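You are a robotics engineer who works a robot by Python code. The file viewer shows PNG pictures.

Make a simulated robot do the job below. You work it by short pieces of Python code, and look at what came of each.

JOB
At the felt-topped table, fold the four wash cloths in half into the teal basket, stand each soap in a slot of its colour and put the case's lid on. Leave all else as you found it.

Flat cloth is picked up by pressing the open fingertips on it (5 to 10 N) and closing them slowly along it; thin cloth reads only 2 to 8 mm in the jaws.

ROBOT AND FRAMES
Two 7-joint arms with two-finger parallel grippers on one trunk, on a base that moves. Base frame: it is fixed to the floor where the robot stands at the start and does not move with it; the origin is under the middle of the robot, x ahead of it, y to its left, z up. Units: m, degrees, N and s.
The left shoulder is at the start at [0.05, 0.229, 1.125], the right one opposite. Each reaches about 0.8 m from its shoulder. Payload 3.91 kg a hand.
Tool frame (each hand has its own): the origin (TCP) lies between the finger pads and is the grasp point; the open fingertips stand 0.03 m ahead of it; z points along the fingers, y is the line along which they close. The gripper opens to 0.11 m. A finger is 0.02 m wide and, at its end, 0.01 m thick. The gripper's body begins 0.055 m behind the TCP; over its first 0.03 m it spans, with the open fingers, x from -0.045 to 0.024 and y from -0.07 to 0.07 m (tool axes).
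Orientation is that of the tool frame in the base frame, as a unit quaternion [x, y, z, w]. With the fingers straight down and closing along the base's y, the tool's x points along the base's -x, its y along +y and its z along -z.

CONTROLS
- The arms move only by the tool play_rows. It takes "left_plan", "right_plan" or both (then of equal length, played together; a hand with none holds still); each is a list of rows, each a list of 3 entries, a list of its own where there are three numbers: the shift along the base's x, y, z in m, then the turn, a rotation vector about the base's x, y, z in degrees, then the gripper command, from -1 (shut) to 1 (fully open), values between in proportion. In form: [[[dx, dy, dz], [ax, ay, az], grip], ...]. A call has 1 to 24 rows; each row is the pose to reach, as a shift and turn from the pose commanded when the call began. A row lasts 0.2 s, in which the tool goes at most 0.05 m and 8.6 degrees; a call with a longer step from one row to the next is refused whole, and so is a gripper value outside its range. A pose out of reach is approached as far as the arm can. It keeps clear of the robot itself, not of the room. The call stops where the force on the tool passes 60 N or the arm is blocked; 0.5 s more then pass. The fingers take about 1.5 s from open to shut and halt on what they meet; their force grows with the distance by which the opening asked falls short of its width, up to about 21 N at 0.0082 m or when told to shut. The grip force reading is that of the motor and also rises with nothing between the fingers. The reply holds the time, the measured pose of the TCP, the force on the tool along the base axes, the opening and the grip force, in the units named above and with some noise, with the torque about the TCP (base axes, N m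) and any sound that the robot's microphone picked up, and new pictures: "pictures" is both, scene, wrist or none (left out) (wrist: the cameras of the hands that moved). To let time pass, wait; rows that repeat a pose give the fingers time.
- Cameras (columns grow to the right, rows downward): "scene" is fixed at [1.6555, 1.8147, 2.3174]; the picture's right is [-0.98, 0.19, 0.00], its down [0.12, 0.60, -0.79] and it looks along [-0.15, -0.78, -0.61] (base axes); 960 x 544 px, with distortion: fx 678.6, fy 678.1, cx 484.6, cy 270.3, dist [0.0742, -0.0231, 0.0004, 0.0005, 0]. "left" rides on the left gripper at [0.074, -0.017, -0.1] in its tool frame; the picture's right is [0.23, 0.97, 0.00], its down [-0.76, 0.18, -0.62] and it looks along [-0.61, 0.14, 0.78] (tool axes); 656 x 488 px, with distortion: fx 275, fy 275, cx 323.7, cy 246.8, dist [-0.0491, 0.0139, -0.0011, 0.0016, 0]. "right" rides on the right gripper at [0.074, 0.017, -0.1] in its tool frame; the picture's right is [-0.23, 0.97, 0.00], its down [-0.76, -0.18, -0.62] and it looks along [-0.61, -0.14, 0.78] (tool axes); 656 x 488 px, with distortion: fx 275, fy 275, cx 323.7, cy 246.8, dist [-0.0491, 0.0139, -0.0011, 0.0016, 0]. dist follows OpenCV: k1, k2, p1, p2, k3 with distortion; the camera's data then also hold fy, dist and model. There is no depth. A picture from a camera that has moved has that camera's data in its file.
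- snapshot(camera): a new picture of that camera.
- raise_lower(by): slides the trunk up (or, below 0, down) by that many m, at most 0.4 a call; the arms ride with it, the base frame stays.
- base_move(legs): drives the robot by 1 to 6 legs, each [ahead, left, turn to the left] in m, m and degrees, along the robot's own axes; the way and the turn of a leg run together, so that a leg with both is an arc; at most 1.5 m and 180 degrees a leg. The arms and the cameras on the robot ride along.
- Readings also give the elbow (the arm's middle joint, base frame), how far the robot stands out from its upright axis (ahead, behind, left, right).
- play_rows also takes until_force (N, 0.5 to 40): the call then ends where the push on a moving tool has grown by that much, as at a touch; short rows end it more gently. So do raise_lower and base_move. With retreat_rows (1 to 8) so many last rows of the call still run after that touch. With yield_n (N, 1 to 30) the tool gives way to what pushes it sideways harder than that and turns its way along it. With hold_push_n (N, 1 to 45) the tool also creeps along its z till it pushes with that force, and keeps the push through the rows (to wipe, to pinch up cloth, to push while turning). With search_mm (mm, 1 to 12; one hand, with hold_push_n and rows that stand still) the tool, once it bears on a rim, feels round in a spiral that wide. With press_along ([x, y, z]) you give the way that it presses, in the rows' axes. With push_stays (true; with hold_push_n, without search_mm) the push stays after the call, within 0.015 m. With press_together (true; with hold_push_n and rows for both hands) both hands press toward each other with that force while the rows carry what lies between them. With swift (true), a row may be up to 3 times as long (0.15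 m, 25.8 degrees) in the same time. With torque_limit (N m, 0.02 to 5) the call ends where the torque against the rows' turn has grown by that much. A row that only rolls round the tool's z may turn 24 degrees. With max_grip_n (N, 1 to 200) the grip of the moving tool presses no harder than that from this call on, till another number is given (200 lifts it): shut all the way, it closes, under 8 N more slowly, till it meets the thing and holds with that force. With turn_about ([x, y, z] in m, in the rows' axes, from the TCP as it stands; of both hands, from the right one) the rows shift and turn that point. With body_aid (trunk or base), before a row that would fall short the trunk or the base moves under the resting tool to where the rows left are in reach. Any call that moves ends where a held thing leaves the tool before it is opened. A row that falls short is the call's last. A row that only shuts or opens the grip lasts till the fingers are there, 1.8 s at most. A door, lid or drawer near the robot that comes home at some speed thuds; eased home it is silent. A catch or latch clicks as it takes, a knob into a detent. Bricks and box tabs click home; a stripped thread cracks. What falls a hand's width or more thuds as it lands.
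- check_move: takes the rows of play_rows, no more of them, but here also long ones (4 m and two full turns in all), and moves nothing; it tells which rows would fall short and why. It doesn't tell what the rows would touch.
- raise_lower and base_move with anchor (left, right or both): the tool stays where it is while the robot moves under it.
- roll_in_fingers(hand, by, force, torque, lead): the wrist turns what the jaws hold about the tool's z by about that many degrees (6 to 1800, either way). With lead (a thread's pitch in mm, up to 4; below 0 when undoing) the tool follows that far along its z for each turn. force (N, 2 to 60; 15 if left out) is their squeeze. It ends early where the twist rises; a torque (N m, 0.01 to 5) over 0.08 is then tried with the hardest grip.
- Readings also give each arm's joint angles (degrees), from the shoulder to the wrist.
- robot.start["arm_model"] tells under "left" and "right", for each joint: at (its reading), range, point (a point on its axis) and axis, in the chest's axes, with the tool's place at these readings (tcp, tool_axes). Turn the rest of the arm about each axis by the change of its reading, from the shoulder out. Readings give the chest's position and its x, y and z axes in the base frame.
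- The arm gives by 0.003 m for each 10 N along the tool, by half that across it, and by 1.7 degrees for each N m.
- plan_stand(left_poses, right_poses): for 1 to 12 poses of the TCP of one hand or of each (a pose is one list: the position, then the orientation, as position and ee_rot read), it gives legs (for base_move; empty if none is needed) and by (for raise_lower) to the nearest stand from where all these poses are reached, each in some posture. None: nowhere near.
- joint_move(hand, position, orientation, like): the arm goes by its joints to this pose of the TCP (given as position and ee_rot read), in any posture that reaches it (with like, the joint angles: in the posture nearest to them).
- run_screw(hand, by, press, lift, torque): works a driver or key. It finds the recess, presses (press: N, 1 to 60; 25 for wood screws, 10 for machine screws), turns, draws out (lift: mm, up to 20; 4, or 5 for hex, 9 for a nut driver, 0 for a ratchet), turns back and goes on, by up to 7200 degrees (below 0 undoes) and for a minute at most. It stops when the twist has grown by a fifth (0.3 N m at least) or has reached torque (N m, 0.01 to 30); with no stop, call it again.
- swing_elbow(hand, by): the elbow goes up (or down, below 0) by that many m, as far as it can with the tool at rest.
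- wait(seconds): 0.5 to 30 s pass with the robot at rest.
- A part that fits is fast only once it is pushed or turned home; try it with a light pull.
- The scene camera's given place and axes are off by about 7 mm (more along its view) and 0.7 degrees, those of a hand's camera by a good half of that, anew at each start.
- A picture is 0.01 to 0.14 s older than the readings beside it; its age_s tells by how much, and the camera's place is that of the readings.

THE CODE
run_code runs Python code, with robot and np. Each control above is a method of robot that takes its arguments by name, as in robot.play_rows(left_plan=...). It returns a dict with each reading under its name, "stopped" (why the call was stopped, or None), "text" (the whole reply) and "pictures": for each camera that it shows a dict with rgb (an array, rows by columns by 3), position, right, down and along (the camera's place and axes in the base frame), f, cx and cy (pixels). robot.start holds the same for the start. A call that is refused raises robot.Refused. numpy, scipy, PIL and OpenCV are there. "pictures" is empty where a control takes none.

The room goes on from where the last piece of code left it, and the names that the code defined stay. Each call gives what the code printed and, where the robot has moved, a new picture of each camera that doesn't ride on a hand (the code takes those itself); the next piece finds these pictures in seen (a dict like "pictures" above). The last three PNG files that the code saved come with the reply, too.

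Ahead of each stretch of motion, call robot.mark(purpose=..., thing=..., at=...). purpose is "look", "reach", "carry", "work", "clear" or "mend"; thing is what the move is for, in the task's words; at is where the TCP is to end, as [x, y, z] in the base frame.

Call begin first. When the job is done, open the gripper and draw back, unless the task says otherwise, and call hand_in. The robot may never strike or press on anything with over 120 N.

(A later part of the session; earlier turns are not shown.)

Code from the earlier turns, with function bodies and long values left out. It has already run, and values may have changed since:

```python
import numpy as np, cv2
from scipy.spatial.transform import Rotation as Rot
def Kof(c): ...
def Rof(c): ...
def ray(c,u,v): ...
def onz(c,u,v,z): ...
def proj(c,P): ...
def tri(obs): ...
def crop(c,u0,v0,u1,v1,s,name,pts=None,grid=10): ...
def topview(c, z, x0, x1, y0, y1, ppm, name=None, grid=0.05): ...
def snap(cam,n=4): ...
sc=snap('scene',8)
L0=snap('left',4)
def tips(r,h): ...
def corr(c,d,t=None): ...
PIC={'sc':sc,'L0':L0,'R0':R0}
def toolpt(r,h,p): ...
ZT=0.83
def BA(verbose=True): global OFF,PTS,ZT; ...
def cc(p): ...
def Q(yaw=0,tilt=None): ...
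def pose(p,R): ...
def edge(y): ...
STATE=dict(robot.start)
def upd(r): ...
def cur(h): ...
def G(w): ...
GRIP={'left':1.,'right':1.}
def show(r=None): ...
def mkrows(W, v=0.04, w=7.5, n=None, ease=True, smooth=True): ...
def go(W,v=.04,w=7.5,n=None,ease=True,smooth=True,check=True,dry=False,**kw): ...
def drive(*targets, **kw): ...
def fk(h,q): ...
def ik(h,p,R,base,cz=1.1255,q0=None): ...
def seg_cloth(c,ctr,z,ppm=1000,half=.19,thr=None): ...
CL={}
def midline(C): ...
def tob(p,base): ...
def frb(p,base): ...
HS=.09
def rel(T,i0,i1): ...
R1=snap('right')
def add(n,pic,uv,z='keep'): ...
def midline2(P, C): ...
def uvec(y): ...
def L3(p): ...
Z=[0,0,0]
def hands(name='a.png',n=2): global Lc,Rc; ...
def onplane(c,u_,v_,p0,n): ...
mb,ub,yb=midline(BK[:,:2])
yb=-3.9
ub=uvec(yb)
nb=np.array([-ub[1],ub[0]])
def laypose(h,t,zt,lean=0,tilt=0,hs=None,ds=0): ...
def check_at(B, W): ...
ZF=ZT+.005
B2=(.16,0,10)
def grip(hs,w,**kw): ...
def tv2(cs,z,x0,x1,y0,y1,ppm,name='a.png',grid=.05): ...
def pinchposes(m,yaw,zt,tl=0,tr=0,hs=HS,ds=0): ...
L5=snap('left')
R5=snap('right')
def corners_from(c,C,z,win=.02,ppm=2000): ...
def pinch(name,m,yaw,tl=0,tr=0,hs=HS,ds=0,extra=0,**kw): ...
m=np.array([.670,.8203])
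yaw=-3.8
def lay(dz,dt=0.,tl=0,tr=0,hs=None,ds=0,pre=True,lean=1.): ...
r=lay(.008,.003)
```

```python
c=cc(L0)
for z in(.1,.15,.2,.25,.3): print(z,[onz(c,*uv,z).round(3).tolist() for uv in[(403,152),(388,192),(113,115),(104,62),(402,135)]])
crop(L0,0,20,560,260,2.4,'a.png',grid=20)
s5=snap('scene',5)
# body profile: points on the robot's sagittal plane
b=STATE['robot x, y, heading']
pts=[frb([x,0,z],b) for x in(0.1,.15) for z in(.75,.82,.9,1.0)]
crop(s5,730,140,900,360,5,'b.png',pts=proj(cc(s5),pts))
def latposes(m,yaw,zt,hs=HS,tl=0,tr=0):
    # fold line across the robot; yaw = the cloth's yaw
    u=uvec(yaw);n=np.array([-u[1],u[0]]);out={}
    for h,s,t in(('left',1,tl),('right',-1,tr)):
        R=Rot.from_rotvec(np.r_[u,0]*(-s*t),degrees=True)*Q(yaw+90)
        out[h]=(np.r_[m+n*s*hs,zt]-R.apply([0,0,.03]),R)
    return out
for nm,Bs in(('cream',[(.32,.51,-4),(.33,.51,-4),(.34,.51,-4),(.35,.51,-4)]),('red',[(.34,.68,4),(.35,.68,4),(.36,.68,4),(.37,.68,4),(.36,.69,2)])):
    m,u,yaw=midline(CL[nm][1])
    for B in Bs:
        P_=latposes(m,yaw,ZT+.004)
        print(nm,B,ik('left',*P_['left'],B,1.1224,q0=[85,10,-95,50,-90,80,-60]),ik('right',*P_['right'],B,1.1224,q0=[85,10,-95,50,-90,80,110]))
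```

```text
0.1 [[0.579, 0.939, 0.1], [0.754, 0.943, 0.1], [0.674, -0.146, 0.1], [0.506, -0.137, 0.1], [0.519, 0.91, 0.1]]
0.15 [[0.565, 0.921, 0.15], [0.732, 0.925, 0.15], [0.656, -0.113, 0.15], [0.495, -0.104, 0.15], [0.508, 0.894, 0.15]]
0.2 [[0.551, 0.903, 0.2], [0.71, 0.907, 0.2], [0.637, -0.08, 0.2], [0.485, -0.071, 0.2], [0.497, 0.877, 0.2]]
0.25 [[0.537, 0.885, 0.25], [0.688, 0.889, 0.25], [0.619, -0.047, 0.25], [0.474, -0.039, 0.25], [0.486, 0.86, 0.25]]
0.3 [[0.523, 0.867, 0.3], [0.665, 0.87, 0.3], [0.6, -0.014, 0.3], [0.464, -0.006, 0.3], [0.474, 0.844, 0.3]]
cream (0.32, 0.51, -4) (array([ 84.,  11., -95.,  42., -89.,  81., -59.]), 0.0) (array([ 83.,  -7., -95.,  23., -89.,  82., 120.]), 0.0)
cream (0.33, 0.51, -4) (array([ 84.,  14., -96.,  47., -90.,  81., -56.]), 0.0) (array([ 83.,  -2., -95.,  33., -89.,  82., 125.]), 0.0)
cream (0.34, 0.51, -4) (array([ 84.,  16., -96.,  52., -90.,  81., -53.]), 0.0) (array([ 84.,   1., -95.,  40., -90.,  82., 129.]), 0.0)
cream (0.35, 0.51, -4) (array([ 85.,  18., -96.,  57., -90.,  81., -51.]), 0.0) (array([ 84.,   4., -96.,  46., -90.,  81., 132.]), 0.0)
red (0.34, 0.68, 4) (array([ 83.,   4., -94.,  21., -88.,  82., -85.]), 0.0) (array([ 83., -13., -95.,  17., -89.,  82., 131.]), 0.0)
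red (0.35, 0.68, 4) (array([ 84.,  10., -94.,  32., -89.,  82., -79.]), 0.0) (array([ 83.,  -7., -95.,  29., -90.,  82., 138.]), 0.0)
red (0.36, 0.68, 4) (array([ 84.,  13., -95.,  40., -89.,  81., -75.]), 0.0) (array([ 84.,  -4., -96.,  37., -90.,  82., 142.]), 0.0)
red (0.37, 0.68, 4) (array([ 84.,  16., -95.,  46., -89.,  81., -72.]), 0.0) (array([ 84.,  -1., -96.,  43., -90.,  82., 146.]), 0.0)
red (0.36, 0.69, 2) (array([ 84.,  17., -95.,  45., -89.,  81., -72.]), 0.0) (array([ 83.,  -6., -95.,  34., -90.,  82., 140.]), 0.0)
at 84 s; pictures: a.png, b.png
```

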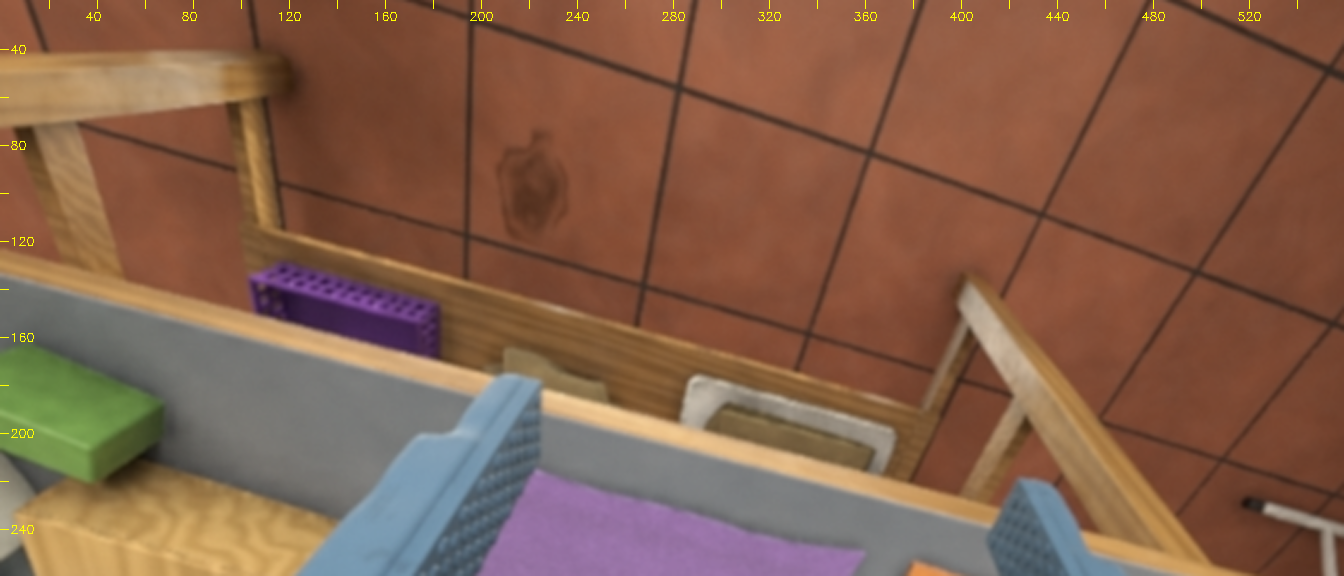

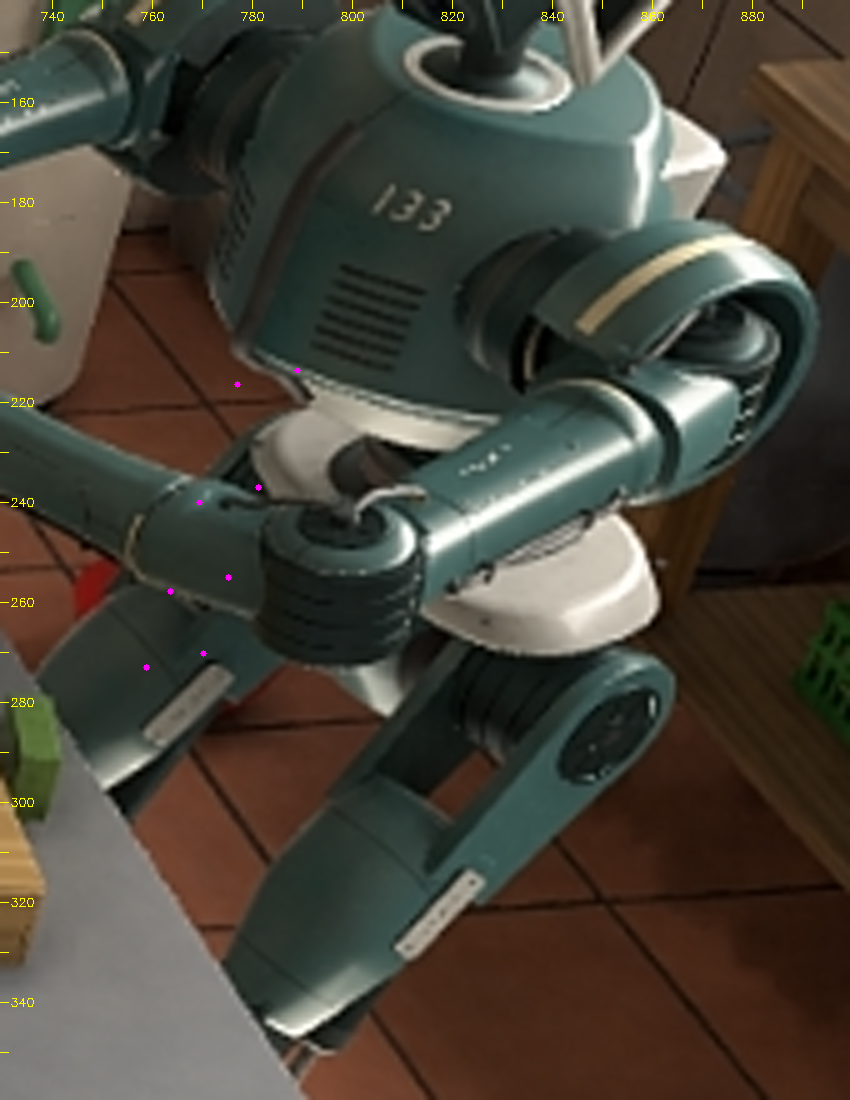

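```python
def release(name,dz,dt,then=None,hs=None):
    robot.mark(purpose='clear',thing=name,at=L3(laypose('left',.04,.97)[0]))
    r=grip(['left','right'],.026)
    W={h:[laypose(h,.048+dt,ZF+dz+.04,10,hs=hs)+(G(.026),),laypose(h,.045+dt,ZF+dz+.08,3,hs=hs)+(G(.03),),laypose(h,.04,.97,0,hs=hs)+(G(.05),)] for h in('left','right')}
    return W
W=release('orange wash cloth',.008,.002)
r=go(W,v=.02,w=4);show(r)
L6=snap('left');R6=snap('right')
tv2([L6,R6],ZF+.016,.49,.86,-.14,.11,2400)
def stand_of(r):
    if r['legs'] is None: return None
    x,y,h=STATE['robot x, y, heading']
    for a,l,t in r['legs']:
        x+=a*np.cos(np.radians(h))-l*np.sin(np.radians(h));y+=a*np.sin(np.radians(h))+l*np.cos(np.radians(h));h+=t
    return round(x,3),round(y,3),h,r['by'],'clear %.3f'%(edge(y)-x)
for nm in('cream','red'):
    m,u,yaw=midline(CL[nm][1])
    for dx in(0,.02,.04,-.02):
        P_=latposes(m+[dx,0],yaw,ZT+.004)
        print(nm,dx,stand_of(robot.plan_stand(left_poses=[pose(*P_['left'])],right_poses=[pose(*P_['right'])])))
```

```text
t 86.5 stopped None base [0.1648, -0.0062, 10.3] chest z 1.1222
  left [0.5837 0.0211 1.0005] yaw -3.9 z [ 0.002 -0.    -1.   ] F [0.1, 0.5, -0.2] w 0.0506 gf 0.1 j [101, 7, -91, 88, -79, 91, -112]
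  right [0.7627 0.0103 0.9999] yaw 176.0 z [ 0.006 -0.006 -1.   ] F [0.2, -1.1, 0.4] w 0.0506 gf 0.1 j [97, 12, -89, 54, -86, 96, 56]
   left joints allow a turn about the tool's z of [60.0, -320.0]
   right joints allow a turn about the tool's z of [110.0, -220.0]
cream 0 (np.float64(0.366), np.float64(0.564), -4.699999999999999, -0.1, 'clear 0.123')
cream 0.02 (np.float64(0.366), np.float64(0.564), -4.699999999999999, -0.1, 'clear 0.123')
cream 0.04 None
cream -0.02 (np.float64(0.366), np.float64(0.564), -4.699999999999999, -0.1, 'clear 0.123')
red 0 None
red 0.02 None
red 0.04 None
red -0.02 None
at 87 s; pictures: scene, a.png
```

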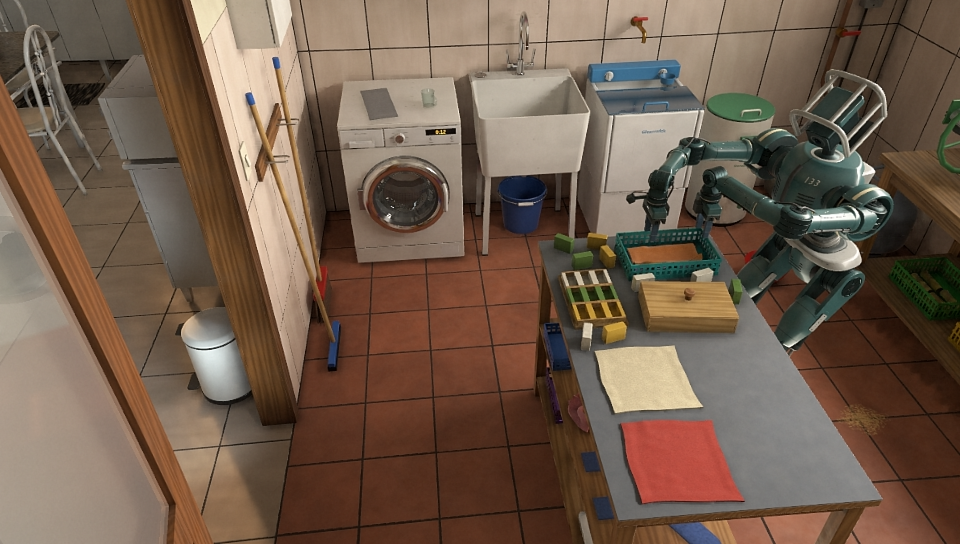

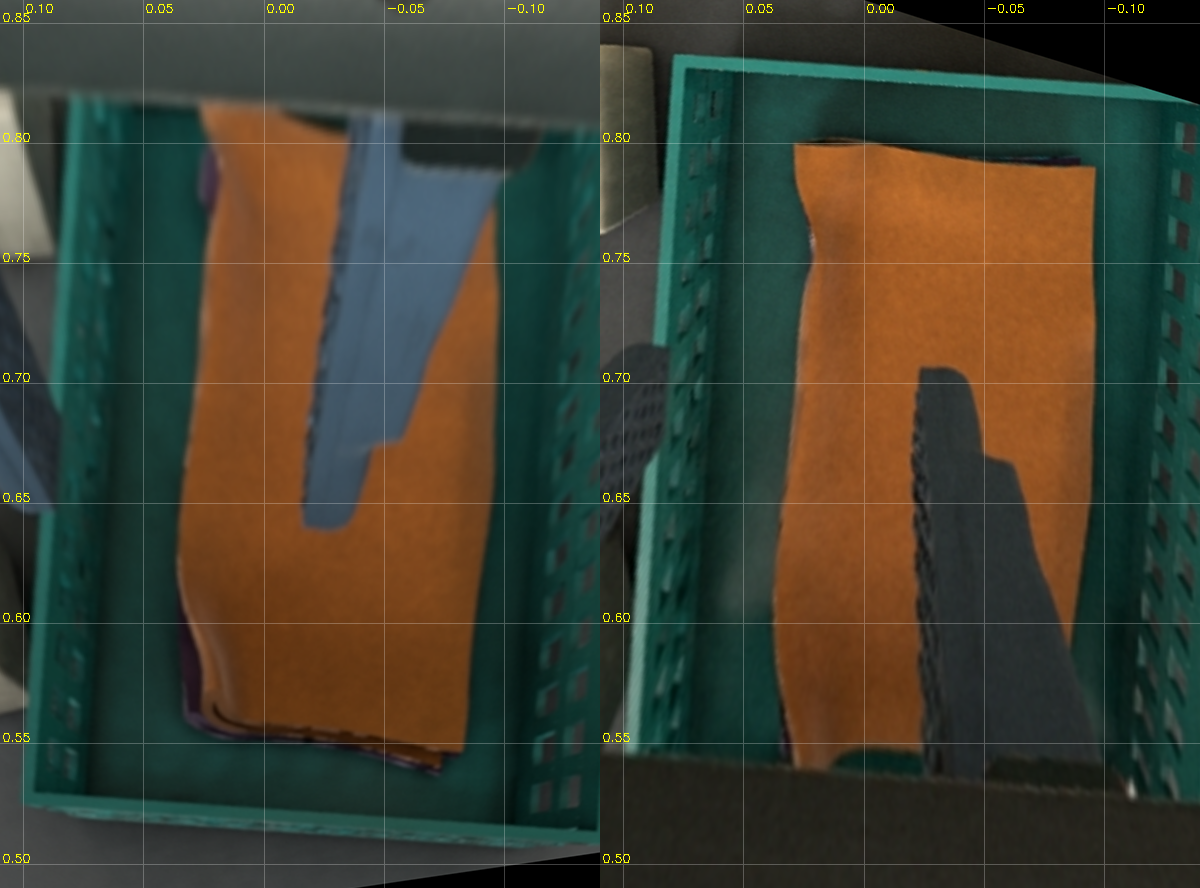

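```python
def viabase(B,W):
    b=STATE['robot x, y, heading'];Rz=Rot.from_euler('z',b[2]-B[2],degrees=True)
    return {h:[(frb(tob(a[0],B),b),Rz*a[1])+tuple(a[2:]) for a in l] for h,l in W.items()}
m=np.array([.944,.511]);yaw=-4.2;B3=(.345,.5,-4)
P_=latposes(m+[-.02,0],yaw,.97)
W=viabase(B3,{h:[P_[h]] for h in P_});print({h:W[h][0][0].round(3) for h in W})
robot.mark(purpose='reach',thing='cream wash cloth',at=L3(latposes(m,yaw,ZT+.004)['left'][0]))
# the left hand swings round the right one
W['left'].insert(0,((cur('left')[0]+W['left'][0][0])/2+[-.02,.025,0],Q(48)));W['right'].insert(0,((cur('right')[0]+W['right'][0][0])/2+[.005,-.01,0],Q(138)))
r=go(W,v=.03);show(r)
r=drive(B3);show(r)
L7=snap('left');R7=snap('right')
tv2([L7,R7],ZT+.003,.78,1.11,.35,.68,1800)
```

```text
{'left': array([0.707, 0.236, 1.   ]), 'right': array([0.739, 0.059, 1.   ])}
t 90.1 stopped None base [0.1648, -0.0062, 10.3] chest z 1.1215
  left [0.7072 0.2375 0.9994] yaw 100.2 z [ 0.003  0.    -1.   ] F [0.4, -0.9, 1.5] w 0.0506 gf 0.1 j [102, 22, -98, 64, -79, 91, -48]
  right [0.7396 0.0582 1.0002] yaw 100.3 z [ 0.007  0.005 -1.   ] F [0.0, -0.4, 0.4] w 0.0506 gf 0.1 j [97, 7, -90, 54, -85, 95, 137]
   left joints allow a turn about the tool's z of [120.0, -220.0]
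   right joints allow a turn about the tool's z of [30.0, -310.0]
legs [[0.208, 0.497, -14.3]]
t 94.8 stopped None base [0.3391, 0.4945, -3.7] chest z 1.1215
  left [0.9222 0.6047 0.9992] yaw 86.3 z [ 0.006 -0.003 -1.   ] F [0.1, -0.5, 1.3] w 0.0506 gf 0.0 j [102, 22, -98, 64, -79, 91, -48]
  right [0.911  0.4233 0.9994] yaw 86.7 z [ 0.007  0.004 -1.   ] F [0.0, -0.8, 0.2] w 0.0506 gf 0.1 j [97, 7, -90, 54, -85, 95, 137]
at 95 s; pictures: scene, a.png
```

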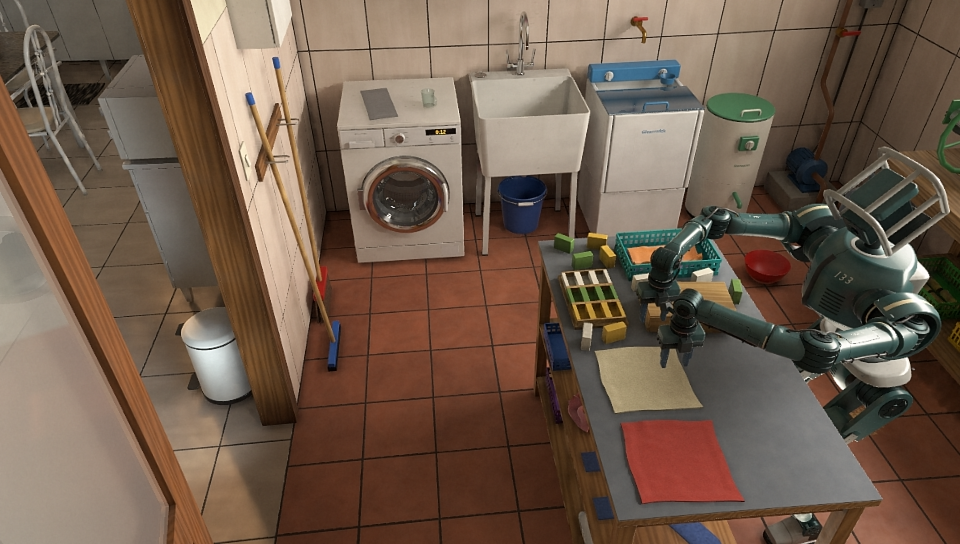

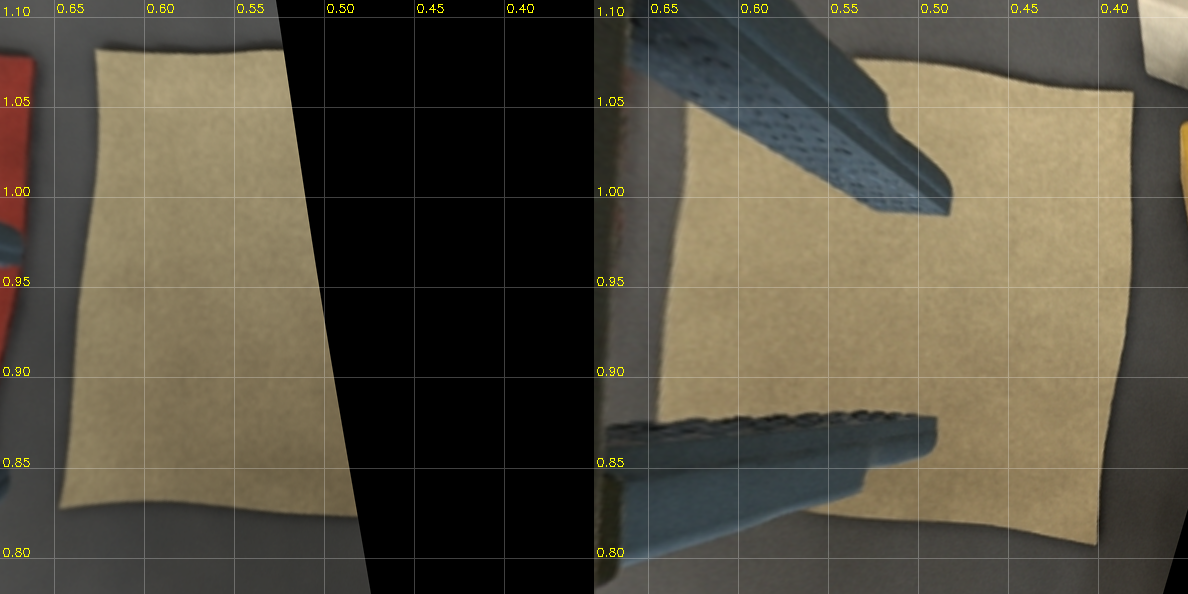

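```python
def pinch2(name,f):
    Pp=f(ZT+.008);Ph=f(ZT+.05)
    robot.mark(purpose='reach',thing=name,at=L3(Pp['left'][0]))
    r=go({h:[Ph[h]+(G(.05),),Pp[h]+(G(.05),)] for h in Pp},v=.025,w=6);show(r)
    rows=[[Z,Z,G(.05)]]*5+[[Z,Z,G(w)] for w in(.043,.036,.029,.022,.015,0)]+[[Z,Z,-1]]
    robot.mark(purpose='work',thing=name,at=L3(Pp['left'][0]-[0,0,.005]))
    r=upd(robot.play_rows(left_plan=rows,right_plan=rows,hold_push_n=7));GRIP.update(left=-1,right=-1);show(r);return r
m=np.array([.944,.514]);yaw=-5.
r=pinch2('cream wash cloth',lambda z:latposes(m,yaw,z))
hands('b.png')
if min(r['left_width'],r['right_width'])>.003:
    P1=latposes(m+[-.003,0],yaw,.93)
    robot.mark(purpose='carry',thing='cream wash cloth',at=L3(P1['left'][0]))
    P2=latposes(m+[-.015,0],yaw,.965)
    r=go({h:[P1[h],P2[h]] for h in P1},v=.02);show(r);hands()
```

```text
t 97.3 stopped None base [0.3389, 0.4943, -3.7] chest z 1.1215
  left [0.951  0.6034 0.8568] yaw 85.2 z [-0.001  0.001 -1.   ] F [0.1, -0.7, 1.7] w 0.0497 gf 0.5 j [87, 16, -102, 51, -84, 79, -56]
  right [0.9358 0.4239 0.857 ] yaw 85.2 z [-0.    -0.003 -1.   ] F [0.2, -0.3, 0.2] w 0.0506 gf 0.1 j [84, 0, -95, 39, -90, 82, 130]
   left joints allow a turn about the tool's z of [110.0, -230.0]
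   right joints allow a turn about the tool's z of [40.0, -300.0]
t 105.7 stopped None base [0.3389, 0.4943, -3.7] chest z 1.1216
  left [0.9518 0.603  0.8548] yaw 85.2 z [ 0.002  0.004 -1.   ] F [0.1, -0.5, 6.7] w 0.0071 gf 2.5 j [87, 15, -102, 50, -84, 79, -57]
  right [0.9363 0.4245 0.8526] yaw 85.1 z [ 0.007  0.004 -1.   ] F [0.6, 0.5, 6.8] w 0.0069 gf 6.4 j [83, 0, -95, 39, -90, 82, 131]
   left_mean force [0.2, -0.58, 6.55]
   right_mean force [0.2, -0.48, 6.5]
   left joints allow a turn about the tool's z of [110.0, -230.0]
   right joints allow a turn about the tool's z of [40.0, -300.0]
t 108.0 stopped None base [0.3389, 0.4943, -3.7] chest z 1.1217
  left [0.9365 0.6036 0.9917] yaw 84.7 z [-0.001  0.001 -1.   ] F [0.2, -1.4, 1.5] w 0.0046 gf 20.8 j [100, 19, -97, 58, -80, 92, -53]
  right [0.9208 0.4238 0.9904] yaw 85.1 z [-0.005 -0.007 -1.   ] F [0.0, -0.3, 0.4] w 0.0062 gf 4.8 j [96, 4, -90, 48, -86, 95, 136]
   left joints allow a turn about the tool's z of [120.0, -230.0]
   right joints allow a turn about the tool's z of [30.0, -300.0]
at 110 s; pictures: scene, b.png, a.png
```

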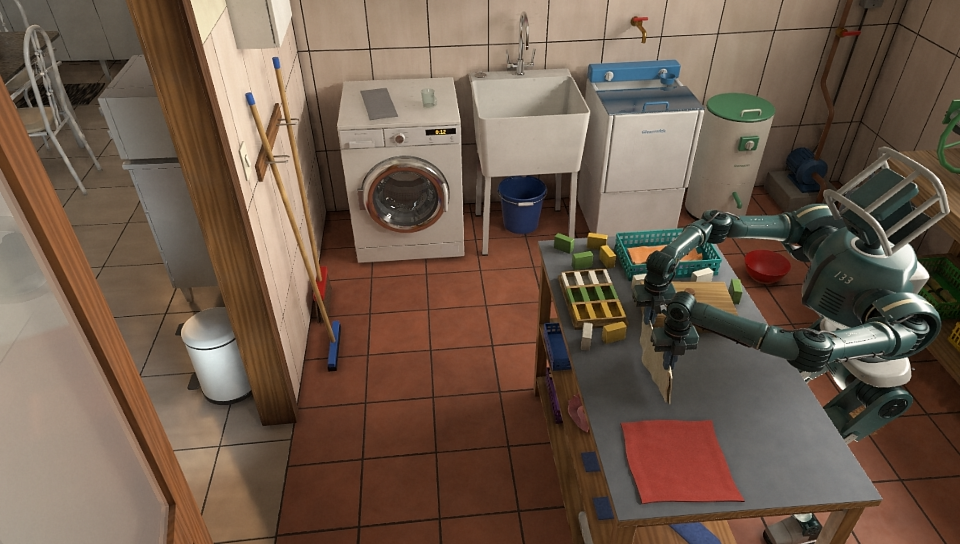

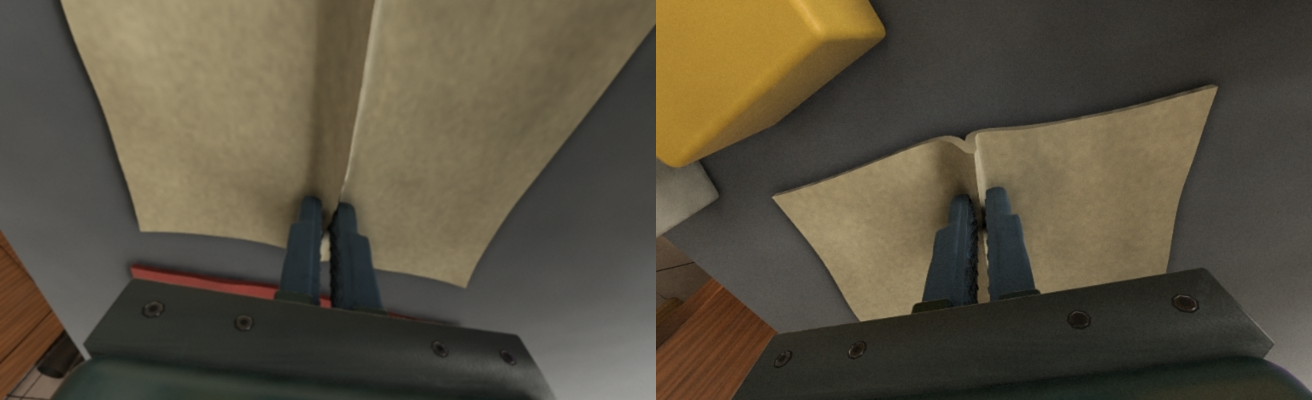

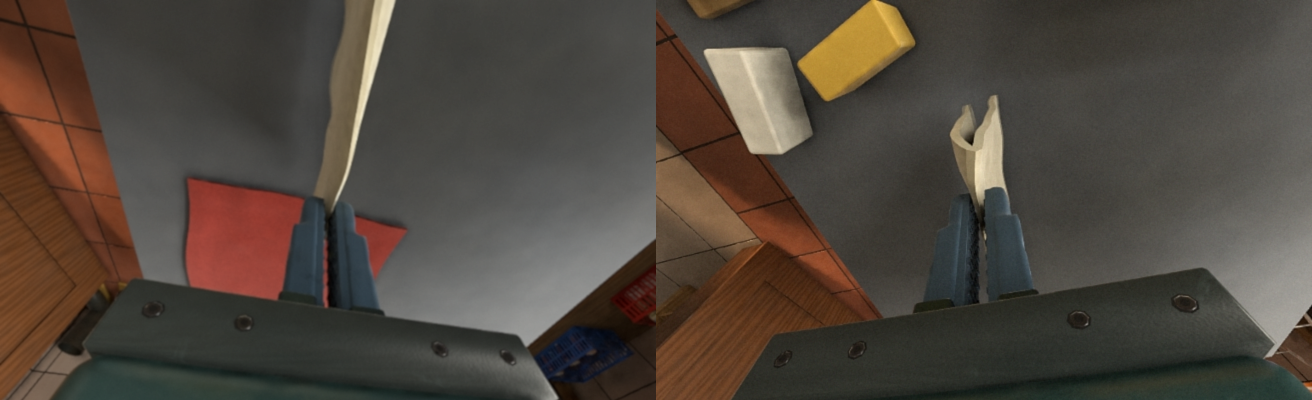

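```python
LY=180
def laypose(h,t,zt,lean=0,tilt=0,hs=None,ds=0):
    hs=hs or HS;s=-1 if h=='left' else 1
    R=Rot.from_rotvec(np.r_[ub,0]*-lean,degrees=True)*Rot.from_rotvec(np.r_[nb,0]*-tilt,degrees=True)*Q(yb+(LY if h=='left' else 180))
    tip=np.r_[mb+ub*(s*hs+ds)+nb*t,zt]
    return tip-R.apply([0,0,.03]),R
def pairpath(c1,a1,z1,n=8,zfast=2.2):
    pl_,pr_=cur('left')[0],cur('right')[0];c0=(pl_+pr_)/2;d=pr_-pl_;a0=np.degrees(np.arctan2(d[1],d[0]));W={'left':[],'right':[]}
    for f in np.arange(1,n+1)/n:
        g=f**1.3;c=c0[:2]+(np.array(c1[:2])-c0[:2])*g;a=a0+(a1-a0)*g;z=c0[2]+(z1-c0[2])*(1-(1-f)**zfast)
        for h,s in(('left',-1),('right',1)): W[h].append((np.r_[c+s*HS*uvec(a),z],Q(a+180)))
    return W
b=STATE['robot x, y, heading']
c1=frb(tob(np.r_[mb+nb*.01,0],B2),b);a1=yb+b[2]-B2[2];print(c1,a1)
robot.mark(purpose='carry',thing='cream wash cloth',at=L3(laypose('left',.043,ZF+.032,15)[0]))
r=go(pairpath(c1,a1,1.077),v=.025,w=6);show(r)
if not r['stopped']:
    r=drive((.158,0,10));show(r)
hands()
Wc={h:[laypose(h,t+.003,ZF+.016+z,l) for t,z,l in [(-.05,.18,0),(-.068,.128,0),(-.008,.068,6),(.04,.016,15)]] for h in('left','right')}
go(Wc,dry=True)
```

```text
[0.83244289 0.35957185 0.        ] -17.6
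t 113.2 stopped None base [0.3389, 0.4943, -3.7] chest z 1.1221
  left [0.7465 0.387  1.0763] yaw 162.5 z [ 0.008 -0.001 -1.   ] F [0.8, -1.0, 1.6] w 0.0044 gf 20.7 j [116, -1, -95, 77, -64, 90, 63]
  right [0.9178 0.3323 1.0769] yaw 162.2 z [ 0.002 -0.002 -1.   ] F [-0.4, -1.2, 0.4] w 0.0057 gf 3.8 j [103, 15, -86, 52, -84, 104, 52]
   left joints allow a turn about the tool's z of [240.0, -140.0]
   right joints allow a turn about the tool's z of [120.0, -220.0]
legs [[-0.208, -0.485, 13.7]]
t 118.3 stopped None base [0.1651, 0.0103, 10.8] chest z 1.1224
  left [0.5873 0.0041 1.076 ] yaw 176.7 z [ 0.006 -0.    -1.   ] F [1.1, -0.8, 1.7] w 0.0044 gf 21.2 j [116, -1, -95, 77, -64, 90, 63]
  right [ 0.7669 -0.0066  1.0771] yaw 176.4 z [ 0.002 -0.002 -1.   ] F [-0.2, -0.8, 0.4] w 0.0057 gf 4.2 j [103, 15, -86, 52, -84, 104, 52]
9 rows: every row is in reach
at 119 s; pictures: scene, a.png
```

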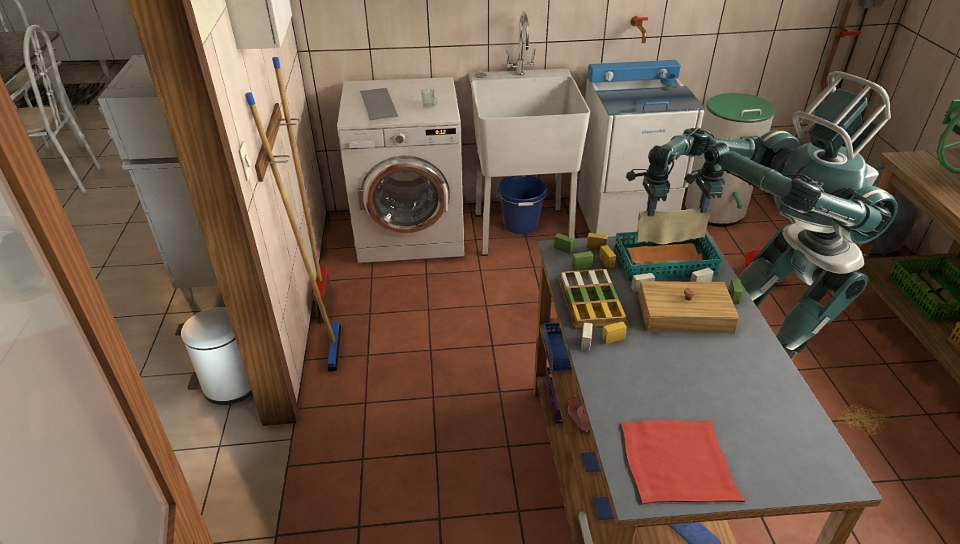

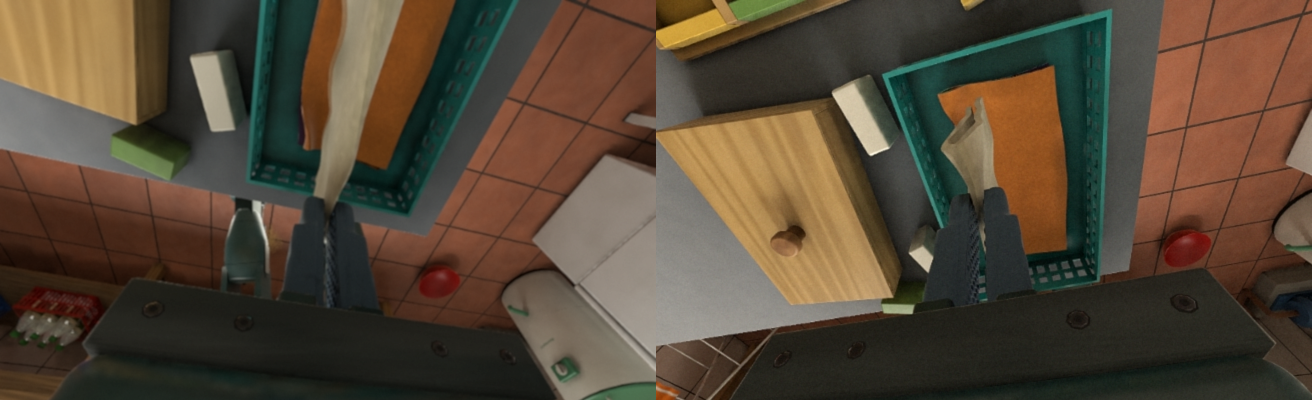

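```python
s_=snap('scene',4);crop(s_,610,160,750,280,8,'b.png',grid=10)
L8=Lc;R8=Rc;PIC['L8']=L8;PIC['R8']=R8
crop(Rc,240,60,400,300,4,'a.png',grid=10)
```

```text
at 119 s; pictures: b.png, a.png
```

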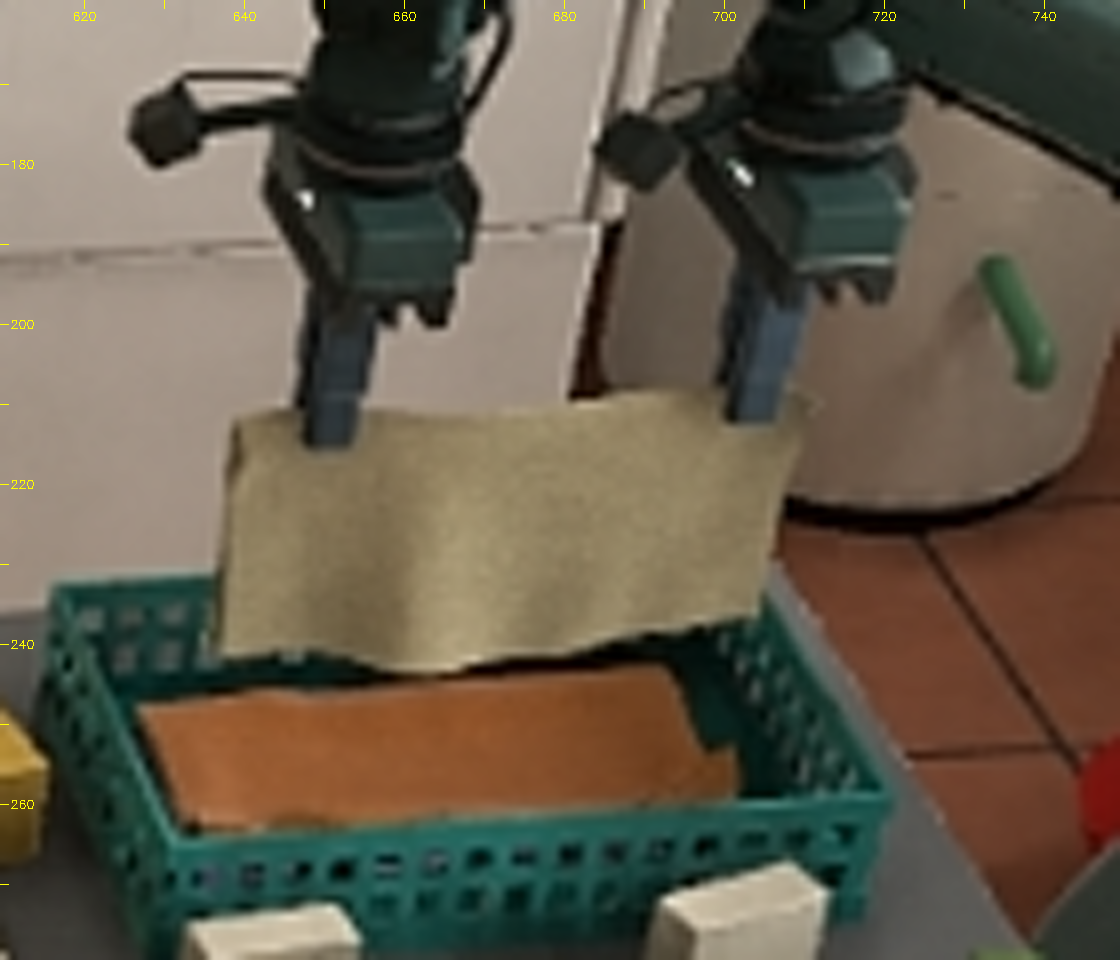

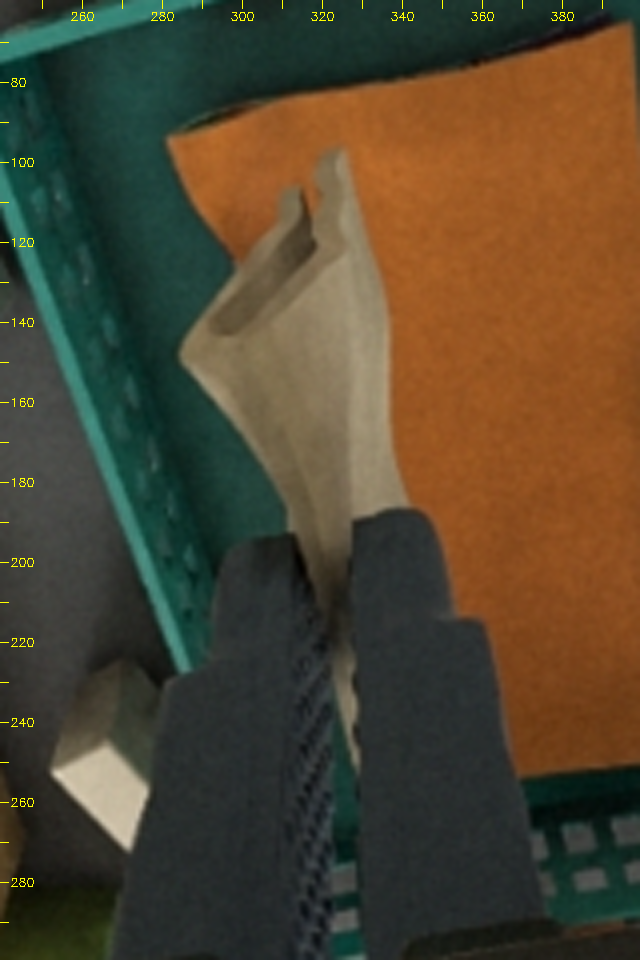

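```python
def lay2(dz,dt,Lx=0.):
    LAY=[(-.045,.195-dz,0),(-.068,.13+Lx,0),(-.064,.106+Lx,0),(-.038+Lx*.3,.09+Lx*.8,2),(-.008+Lx*.6,.068+Lx*.6,7),(.019+Lx*.9,.043+Lx*.3,13),(.04+Lx,.014,17)]
    W={h:[laypose(h,t+dt,ZF+dz+z,l) for t,z,l in LAY] for h in('left','right')}
    r=go({h:W[h][:2] for h in W},v=.02,w=5)
    if r['stopped']: return r
    return go({h:W[h][2:] for h in W},v=.012,w=3)
r=lay2(.017,.003,.005);show(r)
hands()
```

```text
t 125.6 stopped None base [0.1651, 0.0101, 10.8] chest z 1.1224
  left [0.5848 0.0391 0.8847] yaw 175.8 z [-0.022 -0.288 -0.957] F [1.2, -1.5, 2.5] w 0.0044 gf 21.0 j [94, 14, -106, 93, -78, 60, 60]
  right [0.7641 0.0259 0.8838] yaw 176.3 z [-0.023 -0.29  -0.957] F [-0.7, -0.9, 0.4] w 0.0057 gf 3.7 j [87, 0, -98, 38, -96, 96, 52]
   left joints allow a turn about the tool's z of [230.0, -150.0]
   right joints allow a turn about the tool's z of [120.0, -220.0]
at 126 s; pictures: scene, a.png
```

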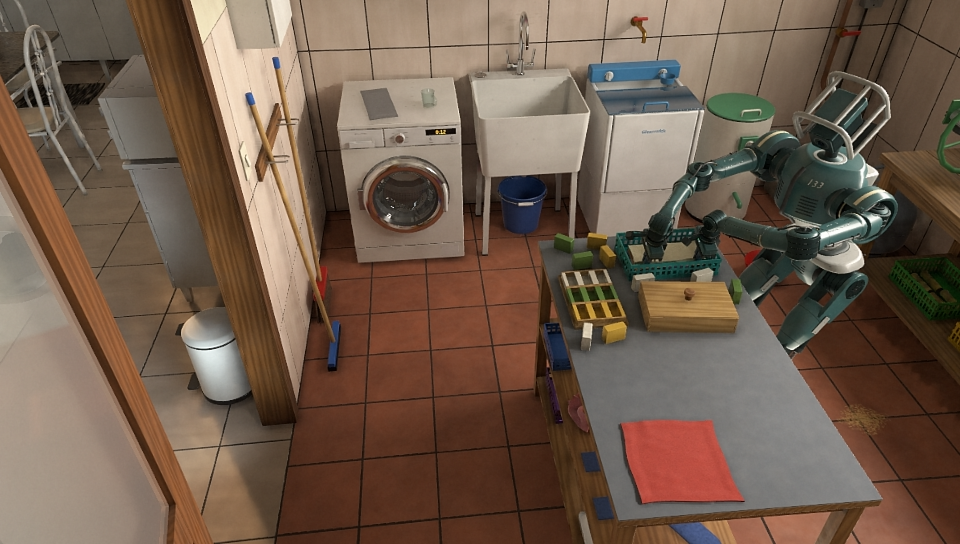

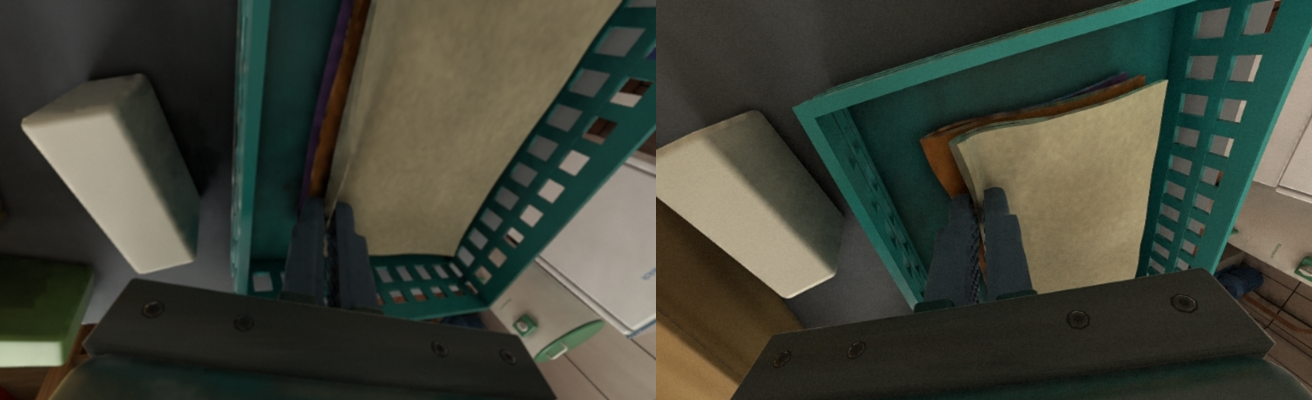

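```python
robot.mark(purpose='clear',thing='cream wash cloth',at=L3(laypose('left',.04,.97)[0]))
r=grip(['left','right'],.022)
W={h:[laypose(h,.053,ZF+.057,10)+(G(.024),),laypose(h,.05,ZF+.095,3)+(G(.03),),laypose(h,.04,.97,0)+(G(.05),)] for h in('left','right')}
r=go(W,v=.02,w=4);show(r)
L9=snap('left');R9=snap('right')
tv2([L9,R9],ZF+.024,.49,.86,-.14,.11,2400)
c=cc(R1)
print('feet',[onz(c,*uv,.05).round(3).tolist() for uv in[(399.5,170),(419,158),(348,203),(365,193)]])
print('knee R',[onz(c,*uv,.47).round(3).tolist() for uv in[(406,180),(438,161),(457,194),(425,212)]])
print('leg +y foot',[onz(cc(L0),*uv,0).round(3).tolist() for uv in[(402,134),(398,145)]],'scene leg',[onz(cc(sc),*uv,.79).round(3).tolist() for uv in[(835,511),(864,508)]])
m,u,yaw=midline(CL['red'][1]);print(m,yaw)
for B in[(.37,.67,5),(.37,.66,7),(.375,.65,8),(.38,.66,5),(.365,.66,7)]:
  for tr_ in(0,10):
    P_=latposes(m+[.001,0],-7.9,ZT+.004,tr=tr_)
    print(B,tr_,'knee',frb([.215,.205,0],B)[:2].round(3),ik('left',*P_['left'],B,1.1224,q0=[85,10,-95,50,-90,80,-60])[0][3],ik('right',*P_['right'],B,1.1224,q0=[85,10,-95,50,-90,80,110]))
```

```text
t 128.2 stopped None base [0.1651, 0.0101, 10.8] chest z 1.1229
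  left [0.584  0.0226 0.9996] yaw 176.3 z [ 0.004 -0.004 -1.   ] F [0.1, -0.8, 2.1] w 0.0497 gf 0.1 j [110, 3, -102, 86, -69, 81, 65]
  right [0.7627 0.011  1.0005] yaw 176.1 z [ 0.002 -0.006 -1.   ] F [0.2, -0.7, 0.4] w 0.0499 gf 0.0 j [96, 16, -87, 57, -88, 97, 56]
   left joints allow a turn about the tool's z of [240.0, -140.0]
   right joints allow a turn about the tool's z of [110.0, -220.0]
feet [[0.048, -0.084, 0.05], [0.041, -0.168, 0.05], [0.062, 0.165, 0.05], [0.054, 0.081, 0.05]]
knee R [[0.229, -0.1, 0.47], [0.223, -0.183, 0.47], [0.111, -0.182, 0.47], [0.116, -0.093, 0.47]]
leg +y foot [[0.538, 0.942, 0.0], [0.584, 0.943, 0.0]] scene leg [[0.631, 0.985, 0.79], [0.557, 0.988, 0.79]]
[0.96375 0.802  ] -7.4264192224247285
(0.37, 0.67, 5) 0 knee [0.566 0.893] 43.0 (array([ 84.,  -2., -96.,  42., -90.,  82., 147.]), 0.0)
(0.37, 0.67, 5) 10 knee [0.566 0.893] 43.0 (array([ 82.,   7., -93.,  54., -89.,  74., 149.]), 0.0)
(0.37, 0.66, 7) 0 knee [0.558 0.89 ] 37.0 (array([ 84.,   0., -96.,  44., -90.,  82., 149.]), 0.0)
(0.37, 0.66, 7) 10 knee [0.558 0.89 ] 37.0 (array([ 82.,   9., -93.,  55., -89.,  74., 151.]), 0.0)
(0.375, 0.65, 8) 0 knee [0.559 0.883] 38.0 (array([ 84.,   1., -96.,  46., -90.,  81., 151.]), 0.0)
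(0.375, 0.65, 8) 10 knee [0.559 0.883] 38.0 (array([ 82.,  10., -93.,  57., -90.,  74., 153.]), 0.0)
(0.38, 0.66, 5) 0 knee [0.576 0.883] 48.0 (array([ 84.,  -2., -96.,  45., -90.,  82., 150.]), 0.0)
(0.38, 0.66, 5) 10 knee [0.576 0.883] 48.0 (array([ 82.,   7., -93.,  56., -89.,  74., 151.]), 0.0)
(0.365, 0.66, 7) 0 knee [0.553 0.89 ] 33.0 (array([ 84.,  -1., -96.,  42., -90.,  82., 148.]), 0.0)
(0.365, 0.66, 7) 10 knee [0.553 0.89 ] 33.0 (array([ 82.,   8., -93.,  53., -89.,  74., 149.]), 0.0)
at 128 s; pictures: scene, a.png
```

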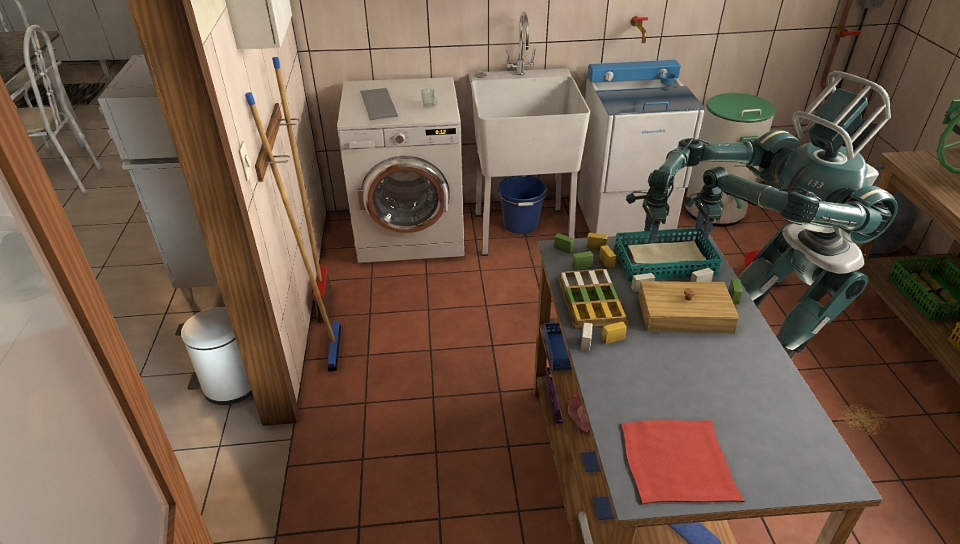

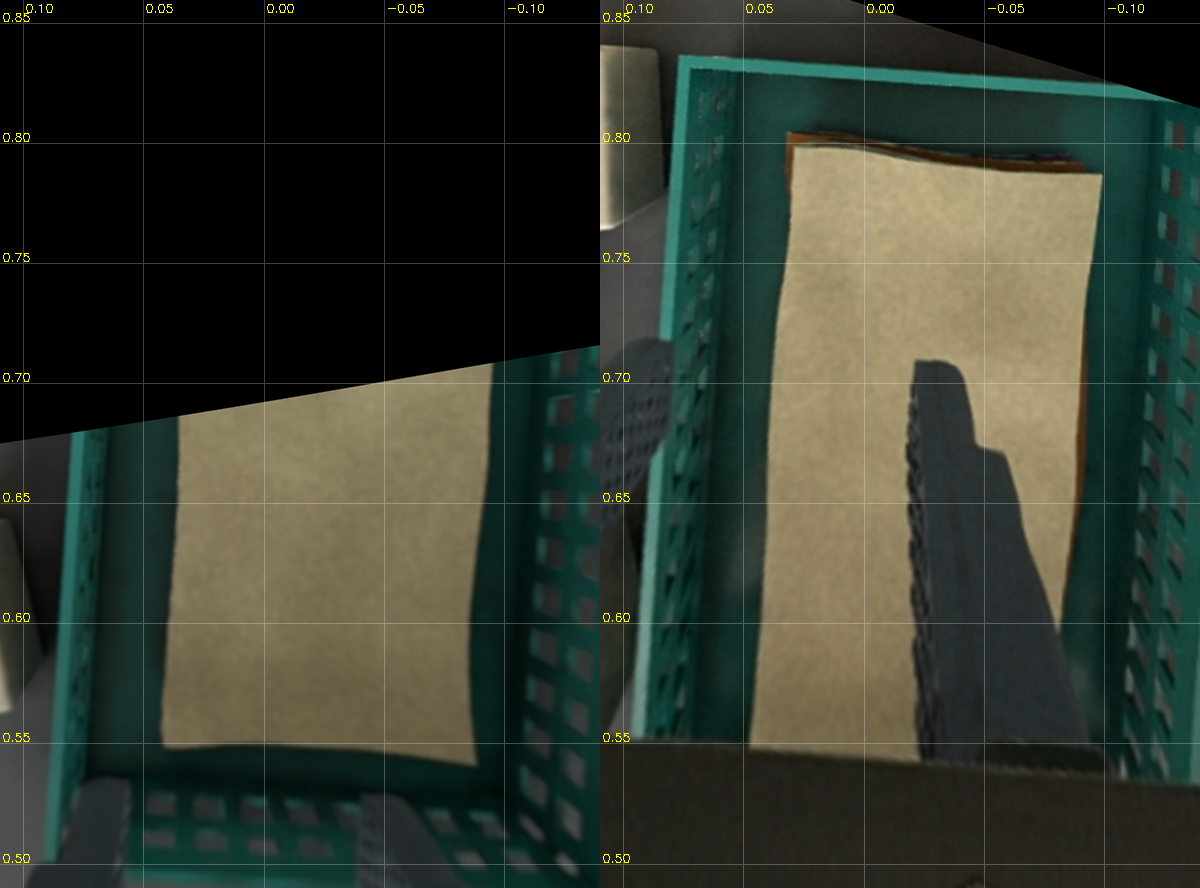

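```python
m=np.array([.964,.801]);yaw=-7.9;B4=(.37,.66,5.5)
P_=latposes(m+[-.025,-.01],yaw,.97)
W=viabase(B4,{h:[P_[h]] for h in P_});print({h:W[h][0][0].round(3) for h in W})
robot.mark(purpose='reach',thing='red wash cloth',at=L3(latposes(m,yaw,ZT+.004)['left'][0]))
W['left'].insert(0,((cur('left')[0]+W['left'][0][0])/2+[-.025,.025,0],Q(131)));W['right'].insert(0,((cur('right')[0]+W['right'][0][0])/2+[.005,-.015,0],Q(131)))
r=go(W,v=.03);show(r)
r=drive(B4);show(r)
L10=snap('left');R10=snap('right')
tv2([L10,R10],ZT+.003,.80,1.13,.64,.97,1800)
```

```text
{'left': array([0.724, 0.283, 1.   ]), 'right': array([0.715, 0.103, 1.   ])}
t 131.5 stopped None base [0.1651, 0.0101, 10.8] chest z 1.1229
  left [0.7227 0.2828 1.    ] yaw 87.3 z [ 0.003 -0.    -1.   ] F [0.3, -0.8, 1.3] w 0.0497 gf 0.1 j [101, 20, -98, 56, -79, 92, -69]
  right [0.7154 0.1031 0.9998] yaw 87.6 z [ 0.003 -0.    -1.   ] F [-0.2, -0.7, 0.4] w 0.0499 gf 0.1 j [96, 5, -88, 56, -87, 96, 155]
   left joints allow a turn about the tool's z of [100.0, -240.0]
   right joints allow a turn about the tool's z of [20.0, -320.0]
legs [[0.295, 0.615, -5.3]]
t 141.1 stopped stopped in leg 1: the robot was blocked (the scanner: something stands in the base's way); the commanded pose is now the measured one base [0.3638, 0.6239, 6.1] chest z 1.1229
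  left [0.9413 0.8523 0.9998] yaw 82.6 z [ 0.003 -0.    -1.   ] F [0.2, -0.6, 1.4] w 0.0497 gf 0.0 j [101, 20, -98, 56, -79, 92, -69]
  right [0.9196 0.6735 0.9995] yaw 83.0 z [ 0.003 -0.    -1.   ] F [0.1, -0.5, -0.2] w 0.0499 gf 0.1 j [96, 5, -88, 56, -87, 96, 155]
   stops so far 1
   stopped in leg 1 the robot was blocked (the scanner: something stands in the base's way); the commanded pose is now the measured one
at 141 s; pictures: scene, a.png
```

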